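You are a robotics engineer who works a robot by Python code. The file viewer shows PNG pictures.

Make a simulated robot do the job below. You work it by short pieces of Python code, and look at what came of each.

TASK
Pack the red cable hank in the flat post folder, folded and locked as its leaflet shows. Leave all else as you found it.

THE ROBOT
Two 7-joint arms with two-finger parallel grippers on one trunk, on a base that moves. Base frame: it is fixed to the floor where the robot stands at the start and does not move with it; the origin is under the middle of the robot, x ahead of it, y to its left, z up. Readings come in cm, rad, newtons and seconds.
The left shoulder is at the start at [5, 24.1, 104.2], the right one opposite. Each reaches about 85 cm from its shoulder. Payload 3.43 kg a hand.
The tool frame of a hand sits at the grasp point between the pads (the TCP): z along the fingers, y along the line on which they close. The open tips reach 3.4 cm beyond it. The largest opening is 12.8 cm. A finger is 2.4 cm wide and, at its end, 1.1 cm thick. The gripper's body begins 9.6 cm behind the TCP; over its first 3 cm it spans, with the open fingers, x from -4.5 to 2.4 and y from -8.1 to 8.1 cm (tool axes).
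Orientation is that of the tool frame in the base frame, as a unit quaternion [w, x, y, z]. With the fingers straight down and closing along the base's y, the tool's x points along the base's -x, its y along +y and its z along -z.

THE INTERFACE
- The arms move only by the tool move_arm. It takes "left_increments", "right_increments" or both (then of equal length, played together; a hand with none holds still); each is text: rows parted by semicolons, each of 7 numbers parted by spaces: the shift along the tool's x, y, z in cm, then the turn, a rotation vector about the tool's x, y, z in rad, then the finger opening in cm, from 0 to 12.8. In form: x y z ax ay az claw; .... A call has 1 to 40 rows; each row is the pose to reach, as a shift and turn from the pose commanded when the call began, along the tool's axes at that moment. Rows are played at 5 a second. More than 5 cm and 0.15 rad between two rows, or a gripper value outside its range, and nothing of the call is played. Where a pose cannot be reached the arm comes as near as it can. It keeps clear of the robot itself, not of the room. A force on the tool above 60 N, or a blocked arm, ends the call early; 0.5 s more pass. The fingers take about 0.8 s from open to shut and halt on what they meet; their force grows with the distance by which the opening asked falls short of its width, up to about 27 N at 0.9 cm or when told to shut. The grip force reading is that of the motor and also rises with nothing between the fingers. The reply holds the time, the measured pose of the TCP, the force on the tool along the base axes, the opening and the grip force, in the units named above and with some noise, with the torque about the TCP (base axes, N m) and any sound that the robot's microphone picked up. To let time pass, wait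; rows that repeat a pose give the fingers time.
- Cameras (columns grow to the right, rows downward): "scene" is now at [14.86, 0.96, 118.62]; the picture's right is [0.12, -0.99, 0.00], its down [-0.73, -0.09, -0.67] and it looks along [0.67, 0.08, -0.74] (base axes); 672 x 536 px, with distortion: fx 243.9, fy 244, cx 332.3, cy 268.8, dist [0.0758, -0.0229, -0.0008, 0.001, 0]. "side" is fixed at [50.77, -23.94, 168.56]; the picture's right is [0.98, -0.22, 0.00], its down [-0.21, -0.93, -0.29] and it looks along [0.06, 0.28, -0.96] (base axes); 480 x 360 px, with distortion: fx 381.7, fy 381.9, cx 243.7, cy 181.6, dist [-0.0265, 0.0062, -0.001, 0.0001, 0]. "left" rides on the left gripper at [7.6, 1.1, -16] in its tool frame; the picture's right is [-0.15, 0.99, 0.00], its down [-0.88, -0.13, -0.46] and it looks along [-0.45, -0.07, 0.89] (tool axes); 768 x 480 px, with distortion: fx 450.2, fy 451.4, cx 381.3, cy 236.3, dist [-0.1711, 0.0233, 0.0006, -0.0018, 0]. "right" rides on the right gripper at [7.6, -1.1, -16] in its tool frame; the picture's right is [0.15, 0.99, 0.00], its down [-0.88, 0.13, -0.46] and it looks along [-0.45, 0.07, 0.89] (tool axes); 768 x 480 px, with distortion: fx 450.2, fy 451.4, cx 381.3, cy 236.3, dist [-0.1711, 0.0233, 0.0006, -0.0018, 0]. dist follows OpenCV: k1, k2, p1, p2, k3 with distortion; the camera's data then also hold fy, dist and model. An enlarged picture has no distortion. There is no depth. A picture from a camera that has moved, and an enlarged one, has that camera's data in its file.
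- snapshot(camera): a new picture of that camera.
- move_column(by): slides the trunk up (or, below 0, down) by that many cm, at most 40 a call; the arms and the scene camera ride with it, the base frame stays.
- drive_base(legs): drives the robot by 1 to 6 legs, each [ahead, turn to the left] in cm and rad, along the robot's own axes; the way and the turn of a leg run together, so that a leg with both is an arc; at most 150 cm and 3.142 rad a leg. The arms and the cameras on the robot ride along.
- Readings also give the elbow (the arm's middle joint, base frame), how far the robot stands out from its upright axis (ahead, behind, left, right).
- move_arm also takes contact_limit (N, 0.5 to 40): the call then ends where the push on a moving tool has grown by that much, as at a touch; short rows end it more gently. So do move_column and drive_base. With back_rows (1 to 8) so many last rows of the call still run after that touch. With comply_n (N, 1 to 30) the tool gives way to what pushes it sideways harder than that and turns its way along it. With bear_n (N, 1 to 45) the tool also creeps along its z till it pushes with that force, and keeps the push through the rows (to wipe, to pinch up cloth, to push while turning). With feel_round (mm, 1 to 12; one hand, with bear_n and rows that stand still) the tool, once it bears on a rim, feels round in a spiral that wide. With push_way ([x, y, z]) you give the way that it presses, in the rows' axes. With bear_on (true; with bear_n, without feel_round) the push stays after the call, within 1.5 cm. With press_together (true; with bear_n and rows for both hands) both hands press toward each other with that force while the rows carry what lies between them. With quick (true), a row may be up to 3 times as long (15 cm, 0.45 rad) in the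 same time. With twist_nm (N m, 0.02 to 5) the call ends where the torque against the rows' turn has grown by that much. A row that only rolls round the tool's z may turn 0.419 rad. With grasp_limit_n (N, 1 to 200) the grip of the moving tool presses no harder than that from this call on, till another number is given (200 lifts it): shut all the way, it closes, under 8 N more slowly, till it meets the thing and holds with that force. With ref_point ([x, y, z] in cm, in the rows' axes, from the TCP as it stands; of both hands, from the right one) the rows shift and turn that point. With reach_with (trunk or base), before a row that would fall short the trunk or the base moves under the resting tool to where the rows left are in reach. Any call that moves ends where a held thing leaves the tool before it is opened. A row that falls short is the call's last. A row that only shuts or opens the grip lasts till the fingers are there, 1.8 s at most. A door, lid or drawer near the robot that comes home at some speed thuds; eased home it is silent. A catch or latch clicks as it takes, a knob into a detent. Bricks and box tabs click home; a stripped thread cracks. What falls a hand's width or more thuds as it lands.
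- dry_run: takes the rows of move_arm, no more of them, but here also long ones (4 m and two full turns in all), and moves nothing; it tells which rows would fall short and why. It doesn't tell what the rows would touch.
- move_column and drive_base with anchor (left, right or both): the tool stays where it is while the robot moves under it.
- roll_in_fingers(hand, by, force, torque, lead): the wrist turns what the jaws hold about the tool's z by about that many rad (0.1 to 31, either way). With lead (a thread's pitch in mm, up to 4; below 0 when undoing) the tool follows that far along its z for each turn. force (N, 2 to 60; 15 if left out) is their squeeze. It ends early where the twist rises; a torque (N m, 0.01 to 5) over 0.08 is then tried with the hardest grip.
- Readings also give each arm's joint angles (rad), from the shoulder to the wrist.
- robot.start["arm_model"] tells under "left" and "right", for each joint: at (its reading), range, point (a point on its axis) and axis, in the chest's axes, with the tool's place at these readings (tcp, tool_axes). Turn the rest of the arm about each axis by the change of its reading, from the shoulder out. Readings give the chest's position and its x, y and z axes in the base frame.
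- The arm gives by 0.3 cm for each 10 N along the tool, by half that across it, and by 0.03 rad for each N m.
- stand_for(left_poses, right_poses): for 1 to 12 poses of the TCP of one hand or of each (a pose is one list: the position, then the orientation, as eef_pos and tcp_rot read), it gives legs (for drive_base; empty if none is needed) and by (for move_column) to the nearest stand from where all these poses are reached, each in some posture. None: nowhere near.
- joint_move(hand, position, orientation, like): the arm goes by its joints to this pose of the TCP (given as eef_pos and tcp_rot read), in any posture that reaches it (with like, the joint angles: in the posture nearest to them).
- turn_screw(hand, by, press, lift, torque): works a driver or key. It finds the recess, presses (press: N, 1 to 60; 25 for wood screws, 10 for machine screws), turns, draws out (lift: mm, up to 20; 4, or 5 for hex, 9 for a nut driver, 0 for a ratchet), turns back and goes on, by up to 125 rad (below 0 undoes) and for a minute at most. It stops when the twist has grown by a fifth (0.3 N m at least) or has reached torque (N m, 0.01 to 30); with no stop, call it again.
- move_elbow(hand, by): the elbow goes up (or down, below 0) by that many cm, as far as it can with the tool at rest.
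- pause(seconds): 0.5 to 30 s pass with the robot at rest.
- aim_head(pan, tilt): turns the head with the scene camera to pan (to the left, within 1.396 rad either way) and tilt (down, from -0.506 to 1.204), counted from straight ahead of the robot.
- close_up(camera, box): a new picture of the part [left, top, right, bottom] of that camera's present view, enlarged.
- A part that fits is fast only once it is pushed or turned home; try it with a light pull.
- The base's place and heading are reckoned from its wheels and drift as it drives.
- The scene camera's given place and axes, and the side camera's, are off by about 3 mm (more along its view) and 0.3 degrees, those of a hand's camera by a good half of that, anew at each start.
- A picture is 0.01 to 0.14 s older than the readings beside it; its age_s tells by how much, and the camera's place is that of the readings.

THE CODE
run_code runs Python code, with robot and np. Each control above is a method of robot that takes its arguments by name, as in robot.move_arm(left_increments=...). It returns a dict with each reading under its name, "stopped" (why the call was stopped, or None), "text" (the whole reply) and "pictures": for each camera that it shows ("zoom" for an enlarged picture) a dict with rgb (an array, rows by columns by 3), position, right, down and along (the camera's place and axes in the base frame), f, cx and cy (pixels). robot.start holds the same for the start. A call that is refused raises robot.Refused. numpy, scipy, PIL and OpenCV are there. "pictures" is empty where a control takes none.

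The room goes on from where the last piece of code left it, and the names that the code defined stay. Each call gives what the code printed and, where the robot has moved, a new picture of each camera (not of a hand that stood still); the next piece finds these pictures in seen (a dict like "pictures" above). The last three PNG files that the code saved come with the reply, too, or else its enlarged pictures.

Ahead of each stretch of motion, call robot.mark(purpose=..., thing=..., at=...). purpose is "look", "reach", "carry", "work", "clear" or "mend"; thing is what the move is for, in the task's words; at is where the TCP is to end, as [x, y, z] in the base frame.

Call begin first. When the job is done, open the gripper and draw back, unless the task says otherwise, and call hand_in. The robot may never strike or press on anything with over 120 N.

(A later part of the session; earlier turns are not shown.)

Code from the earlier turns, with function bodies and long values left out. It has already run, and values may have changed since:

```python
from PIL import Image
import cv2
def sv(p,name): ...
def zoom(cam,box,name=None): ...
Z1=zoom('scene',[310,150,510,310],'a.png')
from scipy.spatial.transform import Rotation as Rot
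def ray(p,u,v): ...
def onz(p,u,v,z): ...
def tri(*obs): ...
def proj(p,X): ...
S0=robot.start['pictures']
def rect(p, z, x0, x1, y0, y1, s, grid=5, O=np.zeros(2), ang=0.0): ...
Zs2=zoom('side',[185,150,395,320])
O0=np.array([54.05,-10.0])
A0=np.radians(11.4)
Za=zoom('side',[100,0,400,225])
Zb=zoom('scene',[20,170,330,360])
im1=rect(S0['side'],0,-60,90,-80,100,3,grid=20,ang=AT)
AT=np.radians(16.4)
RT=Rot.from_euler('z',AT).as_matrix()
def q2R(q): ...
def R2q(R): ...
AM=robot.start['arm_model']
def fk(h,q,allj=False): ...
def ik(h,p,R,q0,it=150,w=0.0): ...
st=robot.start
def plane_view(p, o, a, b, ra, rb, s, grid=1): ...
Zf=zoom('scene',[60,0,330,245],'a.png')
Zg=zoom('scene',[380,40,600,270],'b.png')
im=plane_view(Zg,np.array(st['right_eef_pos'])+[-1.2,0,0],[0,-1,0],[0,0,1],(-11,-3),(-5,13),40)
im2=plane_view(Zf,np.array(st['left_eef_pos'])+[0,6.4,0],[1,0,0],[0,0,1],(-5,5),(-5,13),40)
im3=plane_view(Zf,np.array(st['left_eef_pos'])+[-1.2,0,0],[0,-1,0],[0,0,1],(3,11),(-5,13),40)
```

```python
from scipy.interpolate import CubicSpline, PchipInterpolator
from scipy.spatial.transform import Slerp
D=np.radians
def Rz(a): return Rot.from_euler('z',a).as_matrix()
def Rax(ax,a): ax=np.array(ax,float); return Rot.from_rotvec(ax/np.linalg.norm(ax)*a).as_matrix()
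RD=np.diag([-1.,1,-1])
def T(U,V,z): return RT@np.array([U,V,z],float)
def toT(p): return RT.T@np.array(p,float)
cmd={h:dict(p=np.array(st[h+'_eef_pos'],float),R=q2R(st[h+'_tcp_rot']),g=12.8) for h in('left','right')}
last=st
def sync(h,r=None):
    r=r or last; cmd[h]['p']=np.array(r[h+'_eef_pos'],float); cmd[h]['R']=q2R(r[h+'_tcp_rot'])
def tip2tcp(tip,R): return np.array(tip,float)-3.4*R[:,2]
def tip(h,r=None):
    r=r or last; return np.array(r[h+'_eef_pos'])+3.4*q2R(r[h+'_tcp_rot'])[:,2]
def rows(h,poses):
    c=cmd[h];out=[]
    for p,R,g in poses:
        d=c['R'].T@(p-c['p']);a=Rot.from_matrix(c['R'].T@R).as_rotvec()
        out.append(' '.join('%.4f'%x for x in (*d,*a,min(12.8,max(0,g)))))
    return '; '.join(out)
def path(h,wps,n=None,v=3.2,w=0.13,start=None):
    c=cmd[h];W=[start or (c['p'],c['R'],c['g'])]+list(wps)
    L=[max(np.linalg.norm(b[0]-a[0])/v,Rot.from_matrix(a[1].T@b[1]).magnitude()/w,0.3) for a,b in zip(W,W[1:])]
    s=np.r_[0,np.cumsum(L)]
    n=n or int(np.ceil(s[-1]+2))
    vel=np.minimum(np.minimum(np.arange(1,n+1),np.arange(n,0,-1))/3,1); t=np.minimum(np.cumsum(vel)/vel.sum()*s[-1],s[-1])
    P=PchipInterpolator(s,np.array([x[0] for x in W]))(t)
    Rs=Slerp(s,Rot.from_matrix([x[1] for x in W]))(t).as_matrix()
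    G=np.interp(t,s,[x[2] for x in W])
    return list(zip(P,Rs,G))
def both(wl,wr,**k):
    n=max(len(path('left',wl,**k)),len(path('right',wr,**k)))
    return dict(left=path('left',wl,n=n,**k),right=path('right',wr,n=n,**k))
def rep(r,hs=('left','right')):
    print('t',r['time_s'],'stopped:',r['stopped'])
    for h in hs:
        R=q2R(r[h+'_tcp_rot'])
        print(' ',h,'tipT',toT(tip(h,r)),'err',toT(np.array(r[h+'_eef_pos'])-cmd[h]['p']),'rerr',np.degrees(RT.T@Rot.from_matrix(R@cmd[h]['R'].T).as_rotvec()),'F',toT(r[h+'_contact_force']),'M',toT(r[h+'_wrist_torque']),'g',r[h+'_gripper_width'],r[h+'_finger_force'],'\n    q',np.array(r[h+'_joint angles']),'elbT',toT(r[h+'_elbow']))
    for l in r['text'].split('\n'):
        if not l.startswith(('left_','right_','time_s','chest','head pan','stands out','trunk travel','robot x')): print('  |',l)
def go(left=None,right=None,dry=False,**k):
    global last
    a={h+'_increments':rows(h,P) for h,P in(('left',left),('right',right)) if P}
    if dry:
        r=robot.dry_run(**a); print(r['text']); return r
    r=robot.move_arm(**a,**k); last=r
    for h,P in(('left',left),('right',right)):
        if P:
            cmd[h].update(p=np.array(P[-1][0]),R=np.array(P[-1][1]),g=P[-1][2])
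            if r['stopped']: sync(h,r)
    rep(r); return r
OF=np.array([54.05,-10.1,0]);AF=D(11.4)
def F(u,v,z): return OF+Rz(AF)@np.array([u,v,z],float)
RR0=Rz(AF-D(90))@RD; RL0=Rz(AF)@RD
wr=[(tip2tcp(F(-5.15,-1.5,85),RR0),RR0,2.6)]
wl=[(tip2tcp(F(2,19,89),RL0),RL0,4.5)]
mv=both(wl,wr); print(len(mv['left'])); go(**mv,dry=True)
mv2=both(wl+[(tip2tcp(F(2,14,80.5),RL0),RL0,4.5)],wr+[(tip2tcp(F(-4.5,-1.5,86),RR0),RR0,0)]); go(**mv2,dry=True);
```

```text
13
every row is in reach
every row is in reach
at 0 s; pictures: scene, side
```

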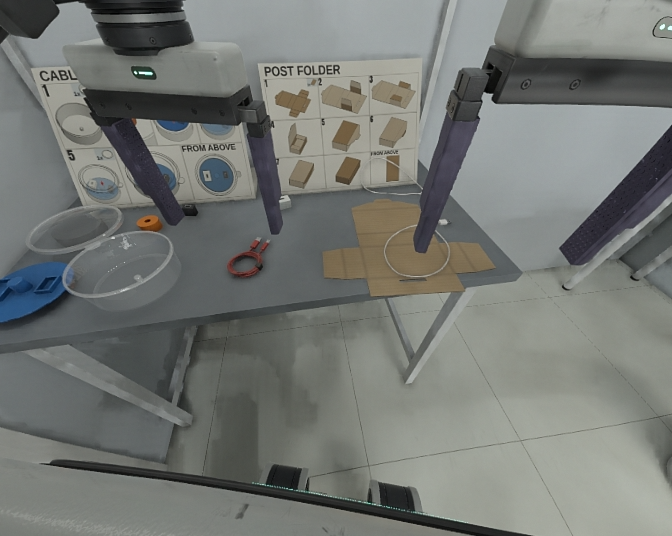

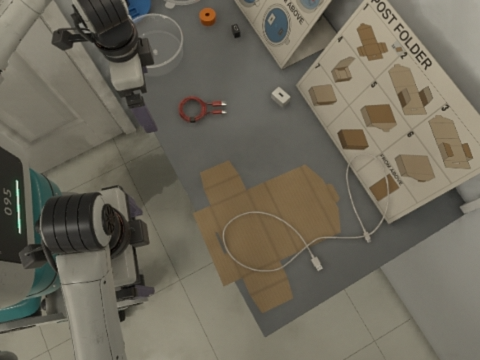

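```python
EU,EV,EZ=RT[:,0],RT[:,1],np.array([0,0,1.])
def Rfork(cam_deg):
    # fingers along +U; camera (tool x) direction: 0=right, 90=up, 180=left, 270=down
    a=D(cam_deg);x=-EV*np.cos(a)+EZ*np.sin(a);z=EU
    return np.stack([x,np.cross(z,x),z],1)
rng=np.random.default_rng(0)
def sols(h,p,R,ch,n=40):
    rg=np.array(AM[h]['range']);out=[]
    for i in range(n):
        q,e,el=ik(h,p-ch,R,rng.uniform(rg[:,0],rg[:,1]),it=60)
        if e<1e-3: out.append(np.r_[q,el])
    return np.array(sorted(out,key=lambda x:(x[5]>0,x[9])))
ch=np.array([-17,0,104.2])
R=Rz(AT+D(90))@RD
print(sols('left',tip2tcp(T(41,-2.5,80.5),R),R,ch,20))
for V,z,c in[(-17,80.5,0),(-8.5,84,210),(14,80.5,180),(5.5,84,-30)]:
    R=Rfork(c);print(V,z,c);print(sols('right',tip2tcp(T(41.2,V,z),R),R,ch,20))
Zh2=zoom('side',[170,80,240,135],'a.png');Zh3=zoom('scene',[215,230,285,285],'b.png')
```

```text
[[ 1.76  0.24 -1.81  1.09  1.82 -1.49  2.67 35.1  29.67  5.27]
 [ 1.29  0.13 -0.88  1.09 -2.17  1.97 -0.55 35.05 26.67 -7.43]
 [ 1.47  0.23 -1.25  1.09 -1.8   1.78 -0.47 35.51 29.35 -2.54]
 [ 1.65  0.26 -1.59  1.09 -1.51  1.6  -0.45 35.41 30.05  2.22]
 [ 1.87  0.2  -2.02  1.09 -1.13  1.38 -0.51 34.63 28.64  8.16]
 [ 1.97  0.14 -2.23  1.09 -0.92  1.28 -0.57 34.   27.01 10.76]
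 [ 2.06  0.05 -2.47  1.09 -0.65  1.18 -0.68 33.06 24.32 13.32]]
-17 80.5 0
[[ -0.02  -0.24  -0.19   1.83   0.29  -0.32  -2.09   6.33 -16.42 -30.07]
 [  1.15   0.57  -1.86   1.83  -0.69  -1.16   0.41  29.49 -39.22 -11.71]
 [  1.34   0.49  -2.11   1.83  -0.6   -1.28   0.58  32.17 -37.29  -7.31]
 [  0.06   0.02  -0.41   1.83   2.78   0.33   1.96   8.69 -24.06 -30.85]
 [ -0.02  -0.23  -0.2    1.83  -2.86   0.32   1.07   6.35 -16.55 -30.1 ]
 [ -0.02  -0.24  -0.19   1.83  -2.85   0.32   1.06   6.33 -16.44 -30.08]
 [ -0.02  -0.25  -0.18   1.83  -2.82   0.33   1.     6.24 -15.95 -29.95]
 [ -0.04  -0.38  -0.08   1.83  -2.59   0.38   0.66   5.78 -12.4  -28.77]
 [  0.26   0.33  -0.73   1.83   2.37   0.55   2.71  13.97 -32.82 -28.44]]
-8.5 84 210
[[ -0.07  -0.4   -0.37   1.85  -0.23  -0.34   0.87   4.98 -11.34 -28.32]
 [  0.66   0.34  -1.25   1.85  -0.74  -1.02   2.44  23.77 -32.59 -23.26]
 [  0.89   0.38  -1.51   1.85  -0.67  -1.17   2.63  28.01 -33.75 -18.52]
 [  1.31   0.31  -1.98   1.85  -0.47  -1.4    3.    33.91 -31.79  -8.41]
 [  1.31   0.31  -1.98   1.85  -0.47  -1.4    3.    33.91 -31.79  -8.41]
 [  1.31   0.31  -1.98   1.85  -0.47  -1.4    3.    33.91 -31.79  -8.41]
 [  1.79  -0.08  -2.53   1.85  -0.05  -1.56  -2.67  35.44 -20.39   4.99]
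 [ -0.04  -0.33  -0.41   1.85   2.77   0.36  -2.07   5.76 -13.18 -29.07]
 [  1.11   0.37  -1.75   1.85   2.57   1.29  -0.33  31.37 -33.42 -13.54]
 [  1.15   0.36  -1.8    1.85   2.59   1.31  -0.29  31.93 -33.2  -12.54]]
14 80.5 180
[[  0.35  -0.4   -1.14   1.21  -1.3   -0.91   2.97  15.32 -10.33 -25.86]
 [  0.35  -0.4   -1.14   1.21  -1.3   -0.91   2.97  15.33 -10.33 -25.86]
 [  0.35  -0.4   -1.14   1.21  -1.3   -0.91   2.97  15.33 -10.33 -25.86]
 [  0.35  -0.4   -1.14   1.21  -1.3   -0.91   2.97  15.33 -10.33 -25.86]
 [  0.89  -0.33  -1.74   1.21  -0.66  -1.36  -3.    27.1  -12.14 -18.26]
 [  1.13  -0.4   -2.     1.21  -0.35  -1.47  -2.78  29.83 -10.33 -12.59]
 [  1.13  -0.4   -2.     1.21  -0.35  -1.47  -2.78  29.84 -10.33 -12.59]
 [  0.35  -0.4   -1.14   1.21   1.84   0.91  -0.17  15.32 -10.33 -25.86]
 [  0.35  -0.4   -1.14   1.21   1.84   0.91  -0.17  15.33 -10.33 -25.86]
 [  0.35  -0.4   -1.14   1.21   1.84   0.91  -0.17  15.33 -10.33 -25.86]]
5.5 84 -30
[[  0.06  -0.4   -0.77   1.58  -1.25  -0.55  -0.13   7.97 -10.71 -27.87]
 [  0.06  -0.4   -0.77   1.58  -1.25  -0.55  -0.13   7.97 -10.71 -27.87]
 [  0.06  -0.4   -0.77   1.58  -1.25  -0.55  -0.13   7.97 -10.71 -27.87]
 [  0.06  -0.4   -0.77   1.58  -1.25  -0.55  -0.13   7.97 -10.71 -27.87]
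 [  0.4   -0.16  -1.11   1.58  -1.03  -0.94   0.13  17.7  -17.55 -27.58]
 [  0.45  -0.13  -1.16   1.58  -0.99  -0.99   0.17  19.08 -18.22 -27.07]
 [  0.58  -0.09  -1.28   1.58  -0.91  -1.1    0.26  22.21 -19.51 -25.46]
 [  0.76  -0.05  -1.46   1.58   2.36   1.24  -2.74  26.37 -20.58 -22.28]]
at 0 s; pictures: a.png, b.png
```

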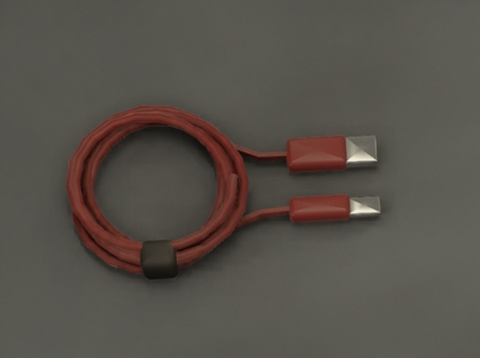

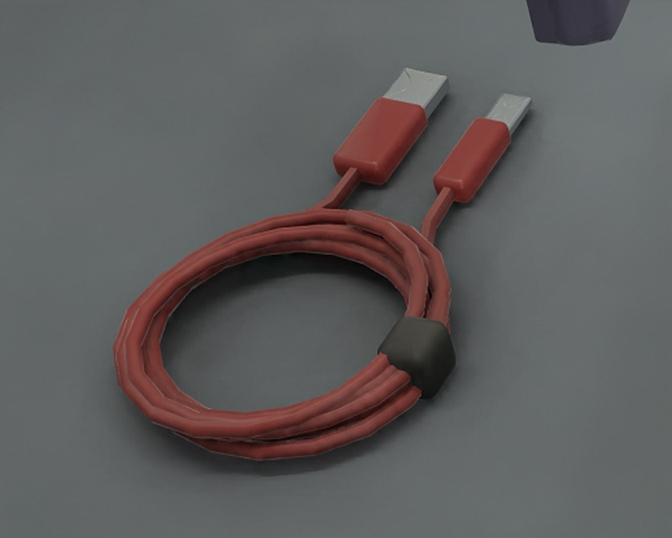

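```python
def forkpose(Vc,side,a,b,cam0,Ut=41.2,d=2.6,z0=80.47):
    # side -1 right, +1 left; a wall angle, b flap absolute angle (deg)
    v=8.95+4.35*np.cos(D(a))+d*np.cos(D(b));z=z0+4.35*np.sin(D(a))+d*np.sin(D(b))
    R=Rfork(cam0-side*b);return tip2tcp(T(Ut,Vc+side*v,z),R),R
seq=[(a,a) for a in range(0,121,30)]+[(100,150),(88,180),(85,205)]
def track(Vc,Ur,Vr,hd,zc,cam0,q0):
    ch=T(Ur,Vr,zc);Rc=Rz(AT+D(hd));q=np.array(q0,float);E=[];Q=[];EL=[]
    for side,c0 in((-1,cam0),(1,cam0+180)):
        for a,b in seq:
            p,R=forkpose(Vc,side,a,b,c0)
            q,e,el=ik('right',Rc.T@(p-ch),Rc.T@R,q,it=50);E.append(e);Q.append(q.copy());EL.append(el)
    return np.array(E),np.array(Q),np.array(EL)
for Vc,Ur,Vr,hd in[(0,-16.3,4.8,-16.4),(0,-14,3,0),(0,-16,4,-8)]:
  for zc in(104,116):
    ch=T(Ur,Vr,zc);Rc=Rz(AT+D(hd))
    dl=np.linalg.norm(Rc.T@(T(41,Vc-1,107.5)-ch)-[5,24.1,0])
    for cam0,q0 in((0,[1,.5,-1.7,1.8,-.7,-1.1,.3]),(180,[1,.5,-1.7,1.8,2.4,1.1,.3])):
        E,Q,EL=track(Vc,Ur,Vr,hd,zc,cam0,q0)
        print((Vc,Ur,Vr,hd,zc,cam0),'Ldist %.1f'%dl,'maxE %.3f'%E.max(),'j2min %.2f'%Q[:,1].min(),'j7',Q[[0,7,8,15],6],'elb',EL[8])
```

```text
(0, -16.3, 4.8, -16.4, 104, 0) Ldist 53.5 maxE 0.000 j2min -0.40 j7 [ 0.3  -2.52 -2.97 -0.01] elb [ 26.59 -10.19 -17.47]
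(0, -16.3, 4.8, -16.4, 104, 180) Ldist 53.5 maxE 0.000 j2min -0.40 j7 [ 0.29 -2.95 -2.97 -0.01] elb [ 26.55 -10.19 -17.53]
(0, -16.3, 4.8, -16.4, 116, 0) Ldist 54.0 maxE 0.137 j2min -0.40 j7 [ 0.59 -2.64 -2.83  0.54] elb [ 20.48 -10.17 -23.05]
(0, -16.3, 4.8, -16.4, 116, 180) Ldist 54.0 maxE 0.130 j2min -0.40 j7 [ 0.59 -2.65 -2.76  0.54] elb [ 18.42 -10.16 -24.31]
(0, -14, 3, 0, 104, 0) Ldist 57.5 maxE 0.000 j2min -0.32 j7 [ 0.3  -2.75 -2.62  0.24] elb [ 32.64 -12.85  -8.64]
(0, -14, 3, 0, 104, 180) Ldist 57.5 maxE 0.000 j2min -0.23 j7 [ 0.29 -2.95 -2.83  0.13] elb [ 31.47 -15.31 -13.67]
(0, -14, 3, 0, 116, 0) Ldist 58.0 maxE 0.000 j2min -0.36 j7 [ 0.55 -2.76 -2.55  0.59] elb [ 26.91 -11.6  -18.13]
(0, -14, 3, 0, 116, 180) Ldist 58.0 maxE 0.000 j2min -0.36 j7 [ 0.55 -2.76 -2.55  0.59] elb [ 26.87 -11.63 -18.2 ]
(0, -16, 4, -8, 104, 0) Ldist 56.4 maxE 0.000 j2min -0.40 j7 [ 0.3  -2.62 -2.66  0.22] elb [ 31.24 -10.42  -9.46]
(0, -16, 4, -8, 104, 180) Ldist 56.4 maxE 0.000 j2min -0.33 j7 [ 0.29 -2.96 -2.83  0.11] elb [ 30.32 -12.31 -13.59]
(0, -16, 4, -8, 116, 0) Ldist 56.9 maxE 0.000 j2min -0.40 j7 [ 0.57 -2.69 -2.71  0.51] elb [ 21.55 -10.18 -22.3 ]
(0, -16, 4, -8, 116, 180) Ldist 56.9 maxE 0.000 j2min -0.40 j7 [ 0.56 -2.7  -2.71  0.51] elb [ 21.44 -10.17 -22.38]
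at 0 s; pictures: none, as the robot has not moved
```

```python
def mark(purpose,thing,p): robot.mark(purpose=purpose,thing=thing,at=[float(x) for x in p])
mark('reach','white cable lying on the post folder',tip2tcp(F(-5.15,-1.5,80.6),RR0))
r=go(**mv)
```

```text
t 3.5 stopped: None
  left tipT [52.61 -6.28 88.94] err [-0.03 -0.09 -0.06] rerr [0.25 0.07 0.19] F [ 0.19 -0.06 -0.4 ] M [ 0.01 -0.01 -0.01] g 4.4 0.0 
    q [ 1.85  0.33 -1.64  1.3  -1.32  1.68 -1.97] elbT [ 41.62  21.37 112.39]
  right tipT [ 43.81 -26.1   84.86] err [ 0.08 -0.11 -0.14] rerr [0.12 0.22 0.05] F [-0.1   0.03 -0.3 ] M [-0.03 -0.    0.02] g 2.62 0.0 
    q [ 1.89  0.49 -1.78  1.54 -1.29  1.53 -0.76] elbT [ 19.88 -44.66 112.33]
  | left joints allow a turn about the tool's z of: [1.047, -5.236]
  | right joints allow a turn about the tool's z of: [4.014, -2.269]
at 3 s; pictures: scene, right, left, side
```

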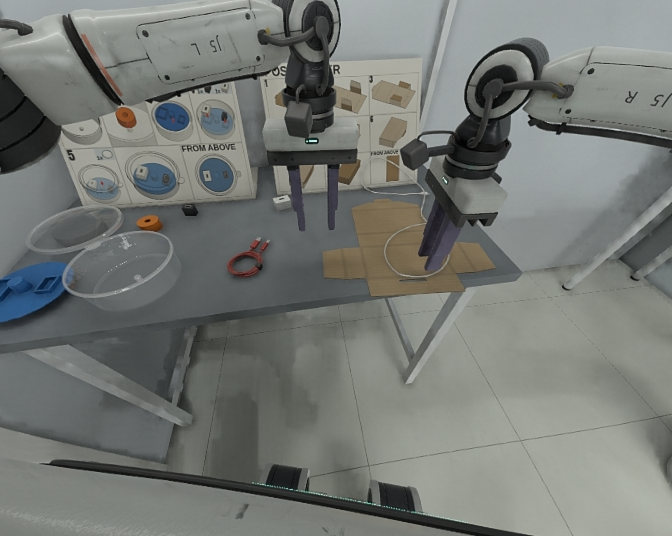

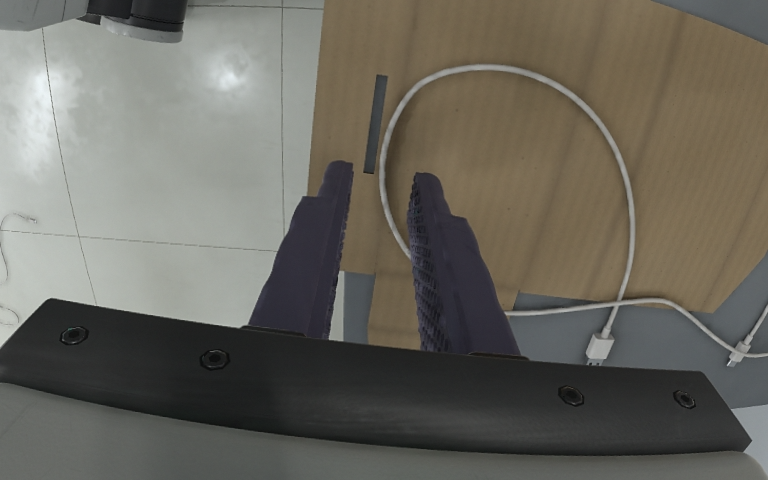

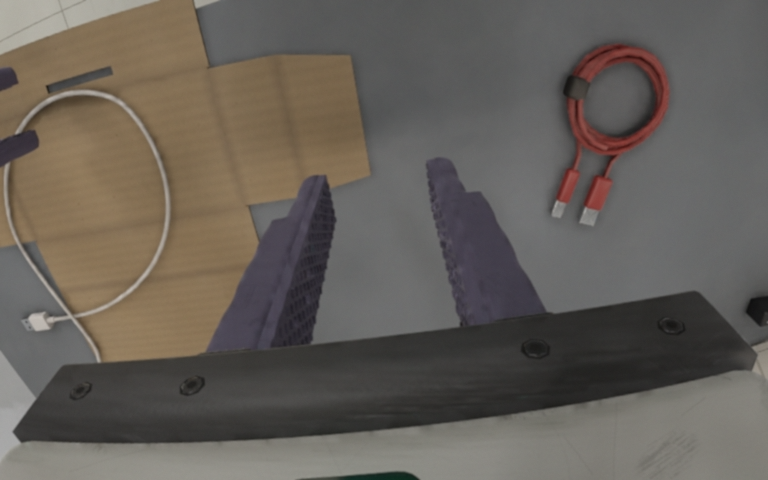

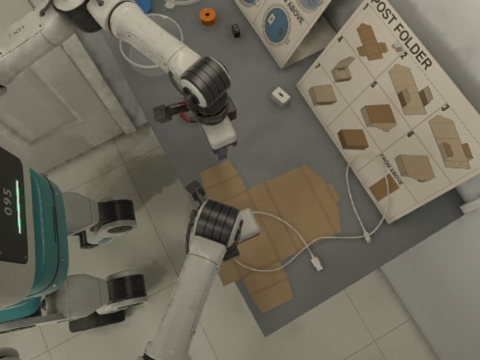

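```python
P1=dict(seen)
print([onz(seen['right'],u,v,0) for u,v in[(33,221),(3,260),(15,318)]])
print(tri((seen['right'],376.5,75),(seen['left'],110.5,66.5)), tri((seen['right'],363.5,173),(seen['left'],46,85)))
Image.fromarray(rect(seen['right'],80.7,-11,8,-12,8,40,grid=1,O=OF[:2],ang=AF)).save('a.png')
Zh4=zoom('left',[510,25,710,240]);
Image.fromarray(np.hstack([rect(Zh4,81.0,47,64,2,15,35,grid=1,ang=AT),rect(Zh2,81.0,47,64,2,15,35,grid=1,ang=AT)])).save('b.png')
zoom('right',[0,0,400,350],'c.png');
```

```text
[array([-31.16, -85.09,  -0.  ]), array([ -43.2 , -103.45,    0.  ]), array([ -40.71, -126.53,    0.  ])]
(array([47.61, -8.47, 80.41]), [0.0, 0.0]) (array([ 48.68, -13.8 ,  80.17]), [0.04, 0.04])
at 3 s; pictures: a.png, b.png, c.png
```

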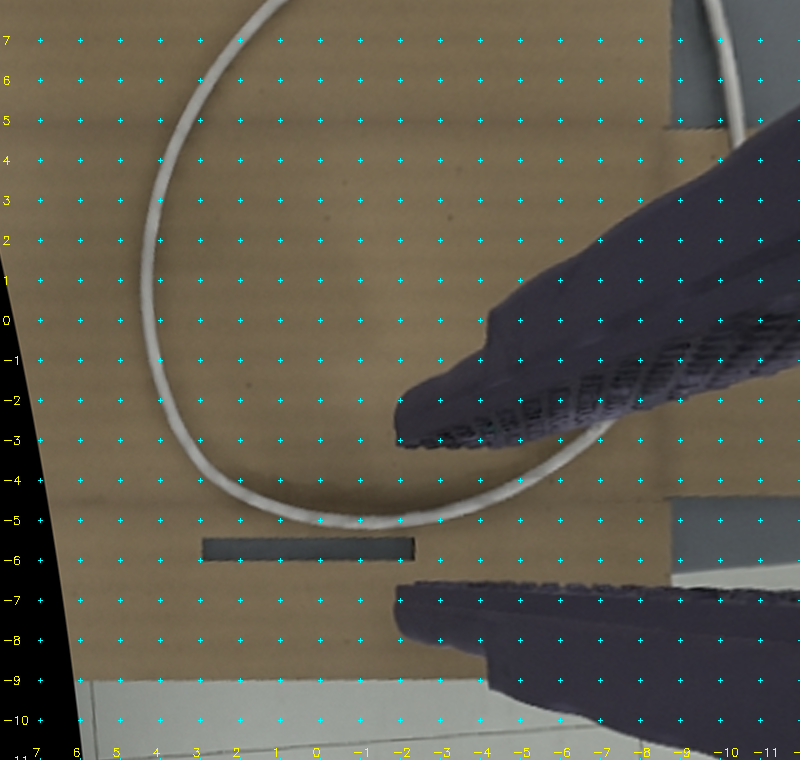

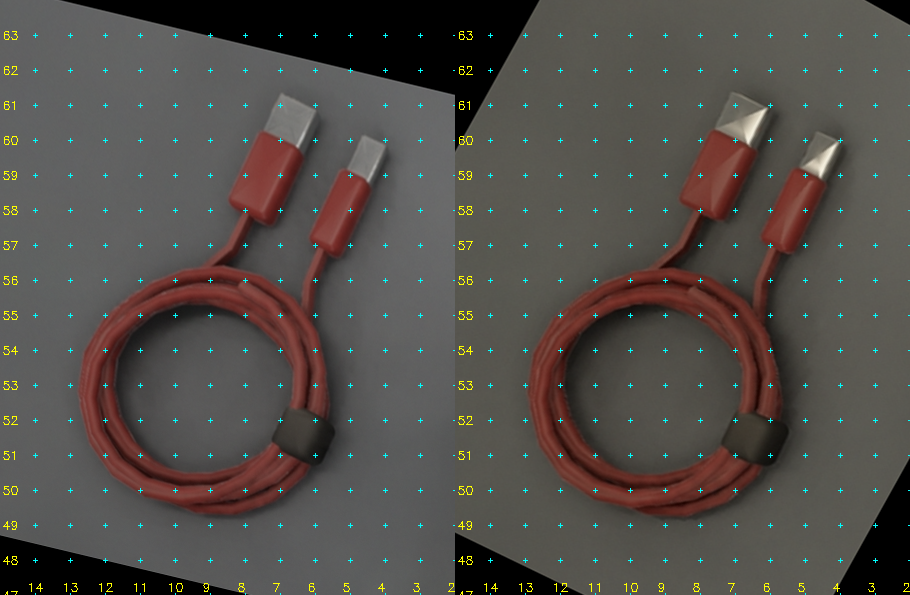

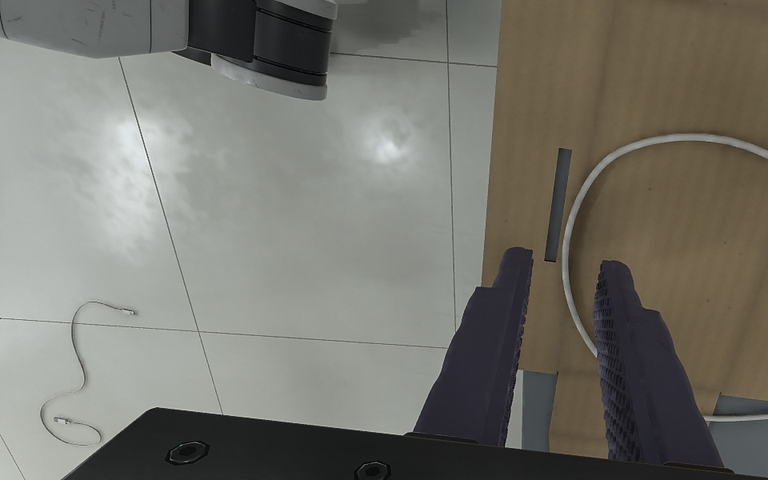

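```python
def line(h,p,R=None,g=None,n=4):
    c=cmd[h];R=c['R'] if R is None else R;g=c['g'] if g is None else g
    s=Slerp([0,1],Rot.from_matrix([c['R'],R]))
    return [(c['p']+(p-c['p'])*t,s(t).as_matrix(),c['g']+(g-c['g'])*t) for t in np.arange(1,n+1)/n]
P=[(tip2tcp(F(-5.1,-1.3,z),RR0),RR0,2.6) for z in(83.5,82,81.3,81.0,80.8,80.65,80.5,80.35,80.2,80.05,79.9)]
r=go(right=P,contact_limit=2.5)
```

```text
t 7.0 stopped: stopped in row 11 (right hand): the force on the tool changed by as much as was asked; the commanded pose now lies on the row's line, as far along as the tool got
  left tipT [52.59 -6.27 88.93] err [-0.04 -0.09 -0.07] rerr [0.27 0.18 0.19] F [-0.03 -0.1  -0.2 ] M [ 0.02  0.01 -0.01] g 4.4 0.1 
    q [ 1.85  0.33 -1.64  1.3  -1.32  1.68 -1.97] elbT [ 41.62  21.37 112.39]
  right tipT [ 43.77 -25.99  80.23] err [0. 0. 0.] rerr [0. 0. 0.] F [-0.35 -0.84  0.1 ] M [-0.01 -0.02 -0.02] g 2.62 0.1 
    q [ 1.81  0.5  -1.81  1.57 -1.35  1.45 -0.74] elbT [ 20.72 -44.73 110.66]
  | right joints allow a turn about the tool's z of: [4.014, -2.269]
  | stopped in row 11 (right hand): the force on the tool changed by as much as was asked; the commanded pose now lies on the row's line, as far along as the tool got
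at 7 s; pictures: scene, right, side
```

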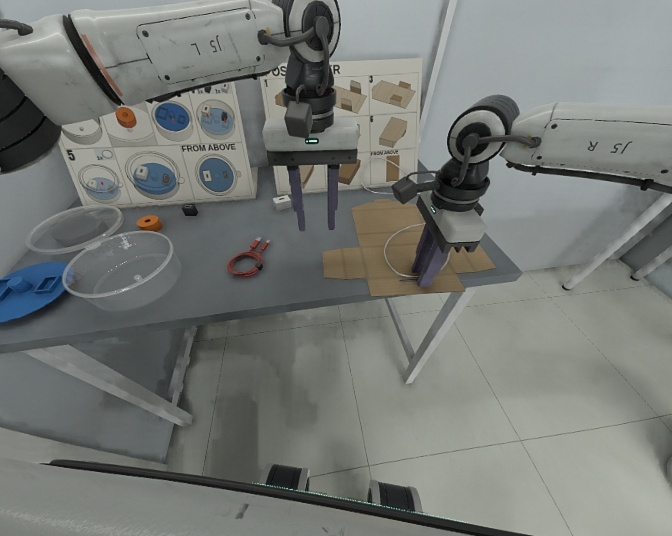

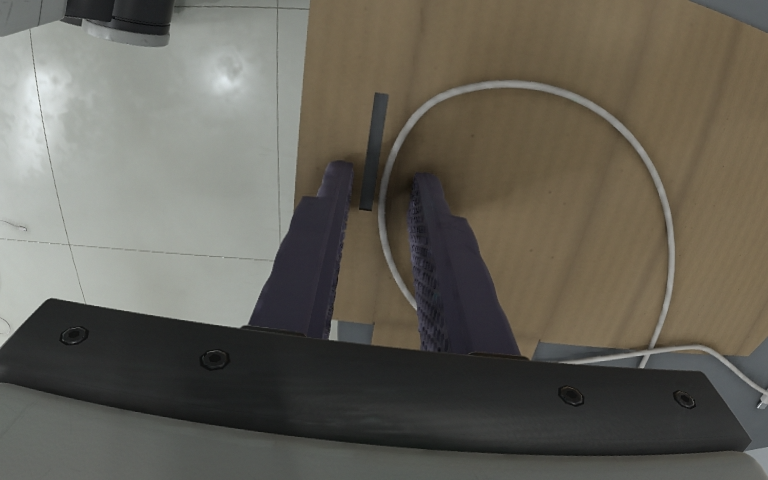

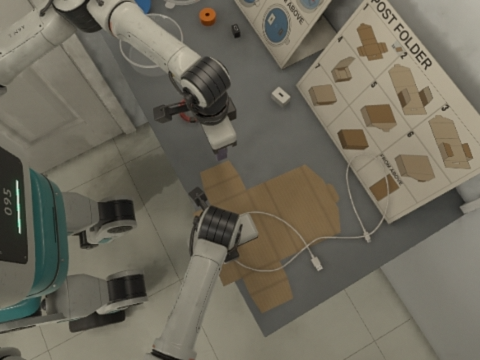

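```python
print(tri((P1['right'],376.5,75),(seen['right'],375,93),(P1['left'],110.5,66.5)), tri((P1['right'],363.5,173),(seen['right'],359,210),(P1['left'],46,85)))
Rpinch=dict(p=cmd['right']['p'].copy(),R=cmd['right']['R'].copy())
p=Rpinch['p']+[0,0,0.04];R=Rpinch['R']
mark('work','lift the white cable loop off the post folder',p+[0.8,0,5])
r=go(right=[(p,R,2.6),(p,R,0),(p,R,0)],grasp_limit_n=12)
if r['right_gripper_width']>0.05 or r['right_finger_force']>3:
    r=go(right=path('right',[(p+Rz(AF)@[0.8,-0.3,5.0],R,0)],n=6))
```

```text
(array([47.65, -8.45, 80.44]), [0.04, 0.07, 0.03]) (array([ 48.73, -13.79,  80.18]), [0.01, 0.09, 0.08])
t 9.4 stopped: None
  left tipT [52.59 -6.27 88.93] err [-0.04 -0.09 -0.07] rerr [0.27 0.18 0.19] F [ 0.11 -0.34 -0.7 ] M [0.01 0.02 0.03] g 4.4 0.1 
    q [ 1.85  0.33 -1.64  1.3  -1.32  1.68 -1.97] elbT [ 41.62  21.37 112.39]
  right tipT [ 43.87 -25.86  80.25] err [ 0.1   0.13 -0.02] rerr [0. 0. 0.] F [-0.45  0.97 -0.8 ] M [-0.   -0.01 -0.01] g 0.25 11.7 
    q [ 1.81  0.49 -1.81  1.57 -1.35  1.45 -0.74] elbT [ 20.54 -44.87 110.37]
  | right joints allow a turn about the tool's z of: [4.014, -2.269]
t 11.0 stopped: None
  left tipT [52.59 -6.28 88.93] err [-0.05 -0.1  -0.07] rerr [0.27 0.18 0.19] F [-0.33  0.3  -0.6 ] M [ 0.04 -0.    0.  ] g 4.4 0.0 
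    q [ 1.85  0.33 -1.64  1.3  -1.32  1.68 -1.97] elbT [ 41.62  21.37 112.39]
  right tipT [ 44.55 -26.3   85.29] err [0.02 0.06 0.02] rerr [0. 0. 0.] F [ 0.01  0.73 -0.5 ] M [ 0.02 -0.02  0.02] g 0.25 12.3 
    q [ 1.88  0.48 -1.76  1.5  -1.29  1.55 -0.78] elbT [ 20.54 -44.29 112.38]
  | right joints allow a turn about the tool's z of: [4.014, -2.269]
at 11 s; pictures: scene, right, side
```

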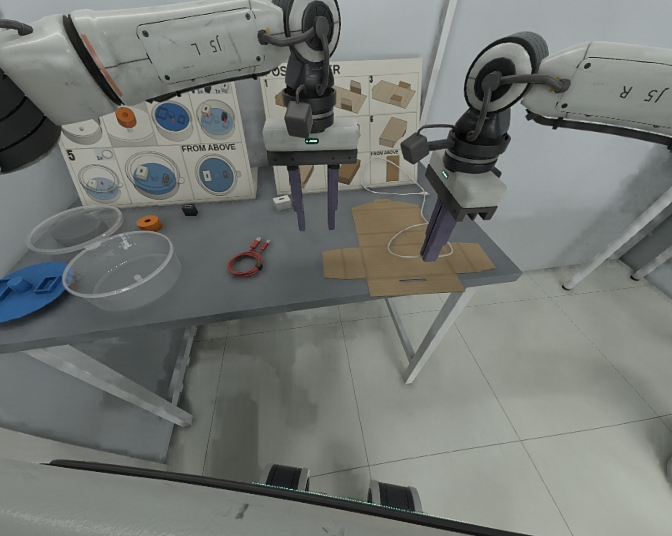

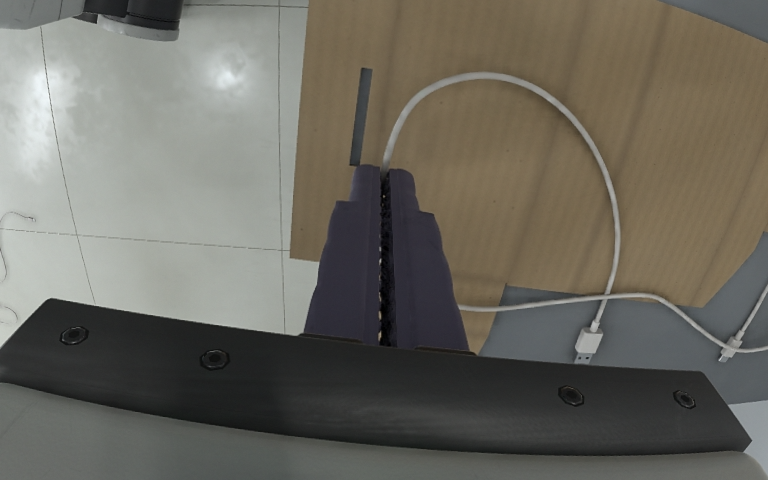

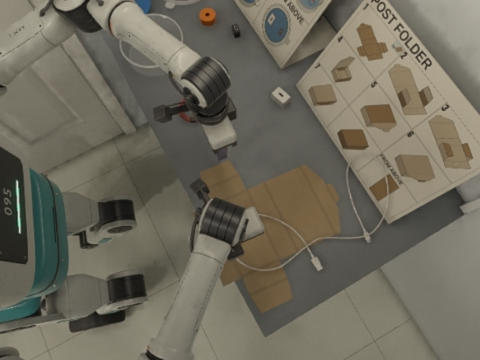

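```python
pl=robot.snapshot(camera='left')['pictures']['left']
Zc=zoom('scene',[340,170,480,300],'b.png')
a=rect(seen['right'],80.45,-10,26,-16,10,22,grid=2,O=OF[:2],ang=AF);b=rect(Zc,80.65,-10,26,-16,10,22,grid=0,O=OF[:2]+[-0.1,-0.3],ang=AF)
Image.fromarray(np.hstack([a,b,np.maximum(a,b)])).save('a.png')
```

```text
at 11 s; pictures: b.png, a.png
```

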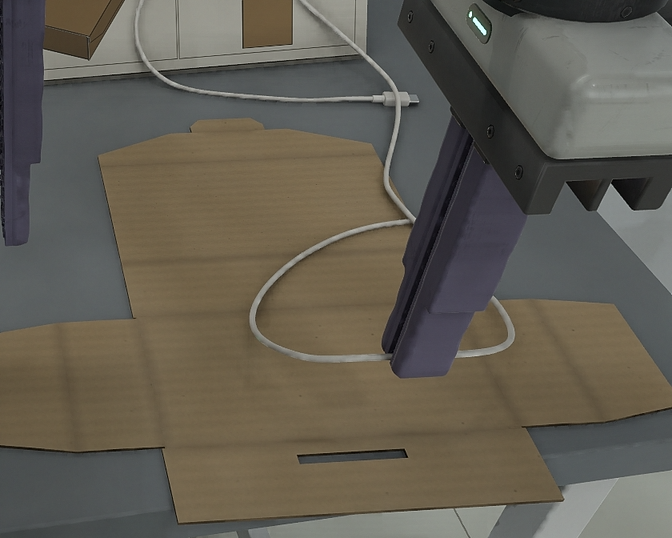

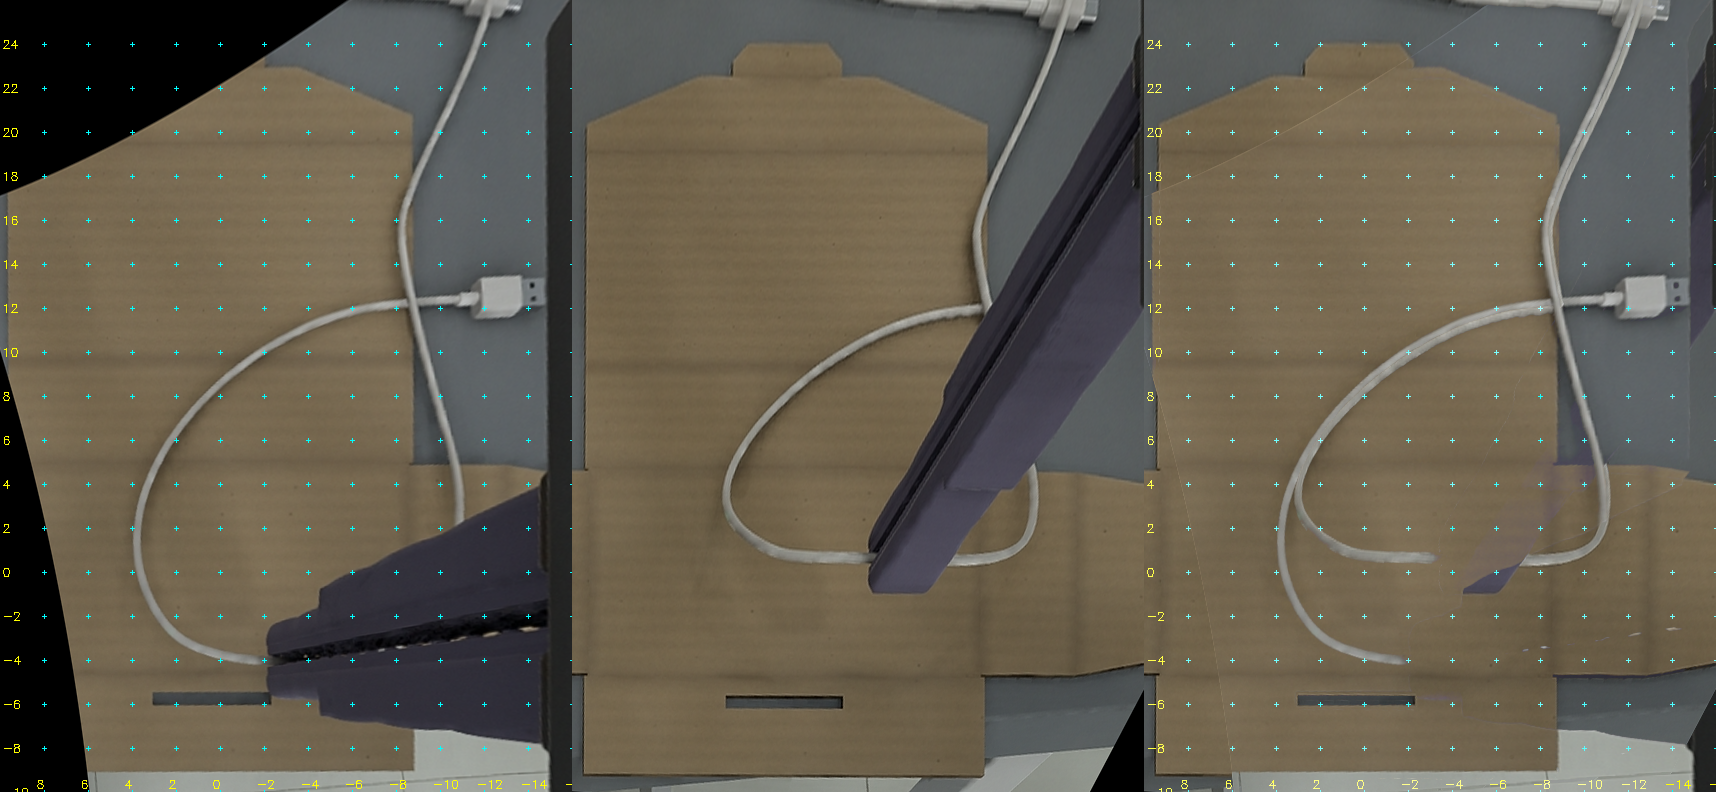

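```python
ZB=80.25
pL=tip2tcp(F(2.3,14,ZB+0.25),RL0)
mark('reach','post folder',pL)
r=go(left=path('left',[(tip2tcp(F(2.3,14.6,82.5),RL0),RL0,4.5),(pL,RL0,4.5)],n=7))
# blank pose in table frame: now and wanted
c0=toT(OF+[0.05,0.25,0]);a0=AF-AT
c1=np.array([43.3,-6.3,0]);a1=0.
rel=Rz(-a0)@(toT(pL)-c0)
def dragpose(t):
    a=a0+(a1-a0)*t;c=c0+(c1-c0)*t
    p=RT@(c+Rz(a)@rel);p[2]=cmd['left']['p'][2]
    return p,Rz(AT+a)@RD,4.5
mark('carry','post folder',dragpose(1)[0])
r=go(left=[dragpose(t) for t in(0,0,0,0.02,0.06,0.12,0.19,0.26,0.33,0.38,0.4)],bear_n=4)
```

```text
t 12.8 stopped: None
  left tipT [ 52.43 -11.12  80.5 ] err [-0.07  0.06 -0.  ] rerr [0.25 0.07 0.19] F [-0.66 -0.12 -0.1 ] M [ 0.02 -0.02 -0.04] g 4.4 0.0 
    q [ 1.71  0.19 -1.69  1.2  -1.41  1.54 -1.95] elbT [ 41.6   17.11 108.04]
  right tipT [ 44.55 -26.27  85.26] err [ 0.01  0.09 -0.01] rerr [0. 0. 0.] F [-0.99  0.19  0.1 ] M [0.04 0.01 0.01] g 0.25 12.0 
    q [ 1.88  0.48 -1.76  1.5  -1.29  1.55 -0.78] elbT [ 20.54 -44.29 112.38]
  | left joints allow a turn about the tool's z of: [1.047, -5.061]
t 15.4 stopped: None
  left tipT [49.62 -3.7  80.23] err [-0.09  0.02 -0.27] rerr [0.   0.   0.27] F [ 1.16 -1.38  1.9 ] M [-0.11 -0.01  0.  ] g 4.44 0.3 
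    q [ 1.73  0.47 -1.7   1.58 -1.43  1.52 -1.81] elbT [ 42.01  25.25 108.74]
  right tipT [ 44.54 -26.28  85.26] err [-0.    0.08 -0.01] rerr [0. 0. 0.] F [-0.28  0.81  0.  ] M [-0.01  0.02  0.01] g 0.25 12.2 
    q [ 1.88  0.48 -1.76  1.5  -1.29  1.55 -0.78] elbT [ 20.54 -44.29 112.38]
  | left joints allow a turn about the tool's z of: [1.047, -4.887]
at 15 s; pictures: scene, left, side
```

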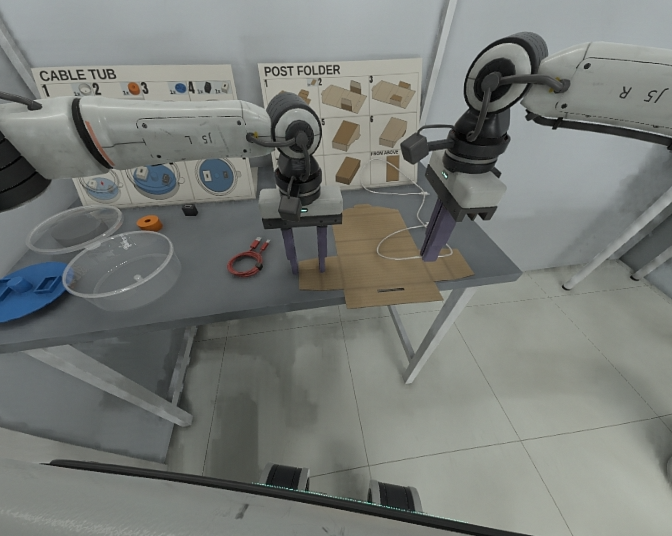

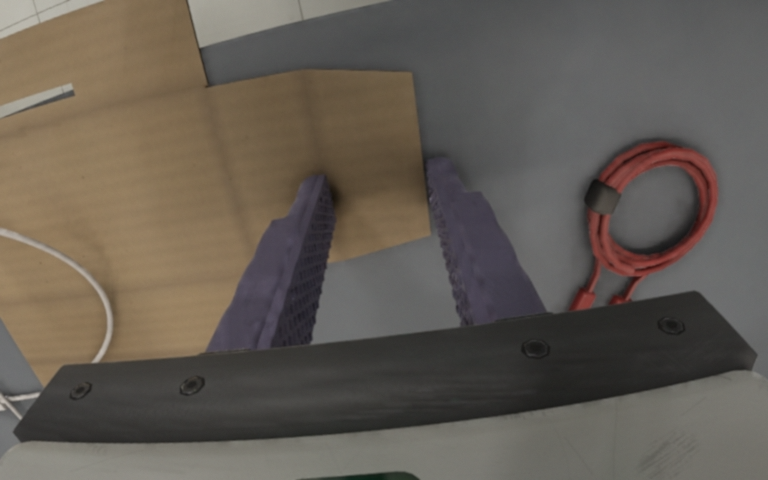

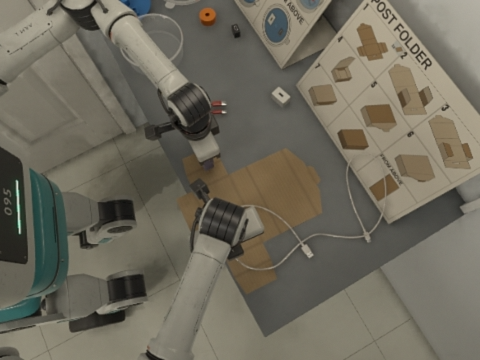

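```python
Zc=zoom('scene',[285,170,495,330]);Zd=zoom('side',[165,135,395,310])
a=rect(Zd,80.55,32,84,-45,5,16,grid=5,ang=AT);b=rect(Zs2,80.55,32,84,-45,5,16,grid=5,ang=AT);c=rect(Zc,80.55,32,84,-45,5,16,grid=5,ang=AT,O=np.array([-0.1,-0.3]))
Image.fromarray(np.hstack([np.maximum(a,(b*0.7).astype(np.uint8)),c])).save('a.png')
pr=robot.snapshot(camera='right')['pictures']['right'];sv(pr,'b.png')
```

```text
at 15 s; pictures: a.png, b.png
```

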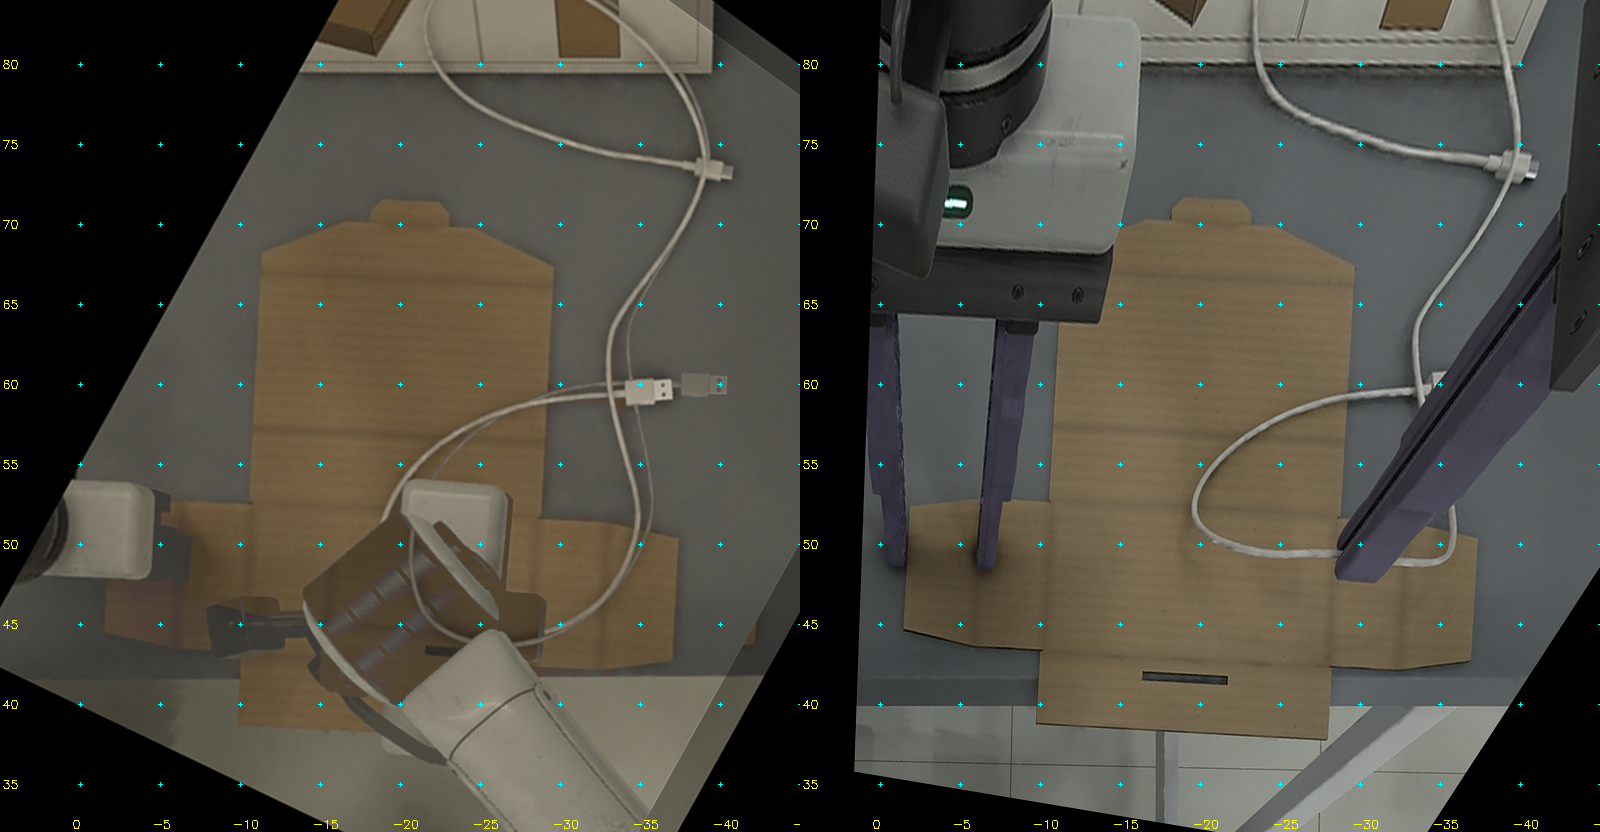

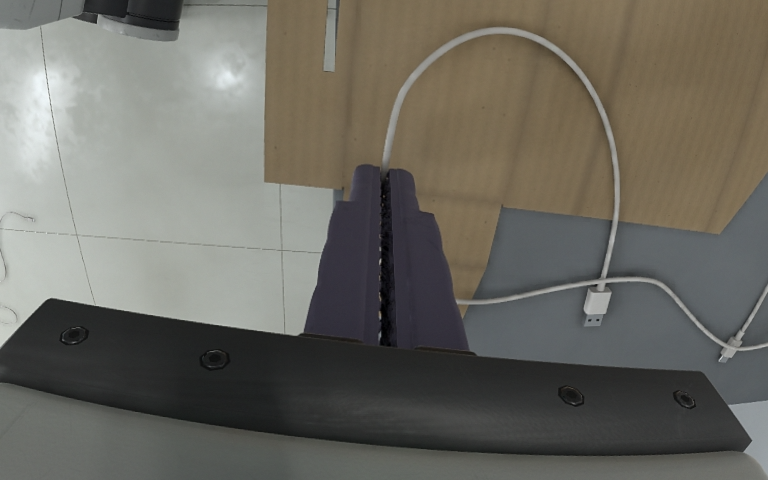

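```python
sync('left');cmd['left']['g']=4.5
c0=np.array([47.6,-19.35,0]);a0=D(-3.2);c1=np.array([43.3,-6.4,0])
rel=Rz(-a0)@(toT(cmd['left']['p'])-c0);Rl=cmd['left']['R'].copy()
def dragpose(t):
    tu=min(1,t/0.8);tu=1-(1-tu)**1.3
    a=a0*(1-tu);c=c0+(c1-c0)*[tu,t,0]
    p=RT@(c+Rz(a)@rel);return p,Rz(a-a0)@Rl,4.5
mark('carry','post folder',dragpose(1)[0])
r=go(left=[dragpose(t) for t in(0,0,0.02,0.06,0.12,0.19,0.27,0.35,0.43,0.51,0.59,0.67,0.75,0.83,0.9,0.96,1)],bear_n=5)
Zc=zoom('scene',[225,170,465,350]);Zd=zoom('side',[135,95,395,310])
a=rect(Zd,80.55,32,84,-45,15,14,grid=5,ang=AT);b=rect(Zs2,80.55,32,84,-45,15,14,grid=5,ang=AT);c=rect(Zc,80.55,32,84,-45,15,14,grid=5,ang=AT,O=np.array([-0.1,-0.3]))
Image.fromarray(np.hstack([np.maximum(a,(b*0.7).astype(np.uint8)),c])).save('a.png')
```

```text
t 19.2 stopped: None
  left tipT [44.43  9.31 80.03] err [-0.02 -0.01 -0.2 ] rerr [-0.23  0.03 -0.32] F [-0.98 -2.63  5.3 ] M [-0.21 -0.05 -0.04] g 4.45 1.8 
    q [ 1.76  0.92 -1.7   2.04 -1.45  1.54 -1.74] elbT [ 37.4   38.59 107.86]
  right tipT [ 44.52 -26.29  85.27] err [-0.01  0.07  0.  ] rerr [0. 0. 0.] F [-0.42 -0.71  0.6 ] M [0.03 0.01 0.02] g 0.25 12.3 
    q [ 1.88  0.48 -1.76  1.5  -1.29  1.55 -0.78] elbT [ 20.54 -44.29 112.38]
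  | left joints allow a turn about the tool's z of: [1.222, -4.712]
at 19 s; pictures: scene, left, side, a.png
```

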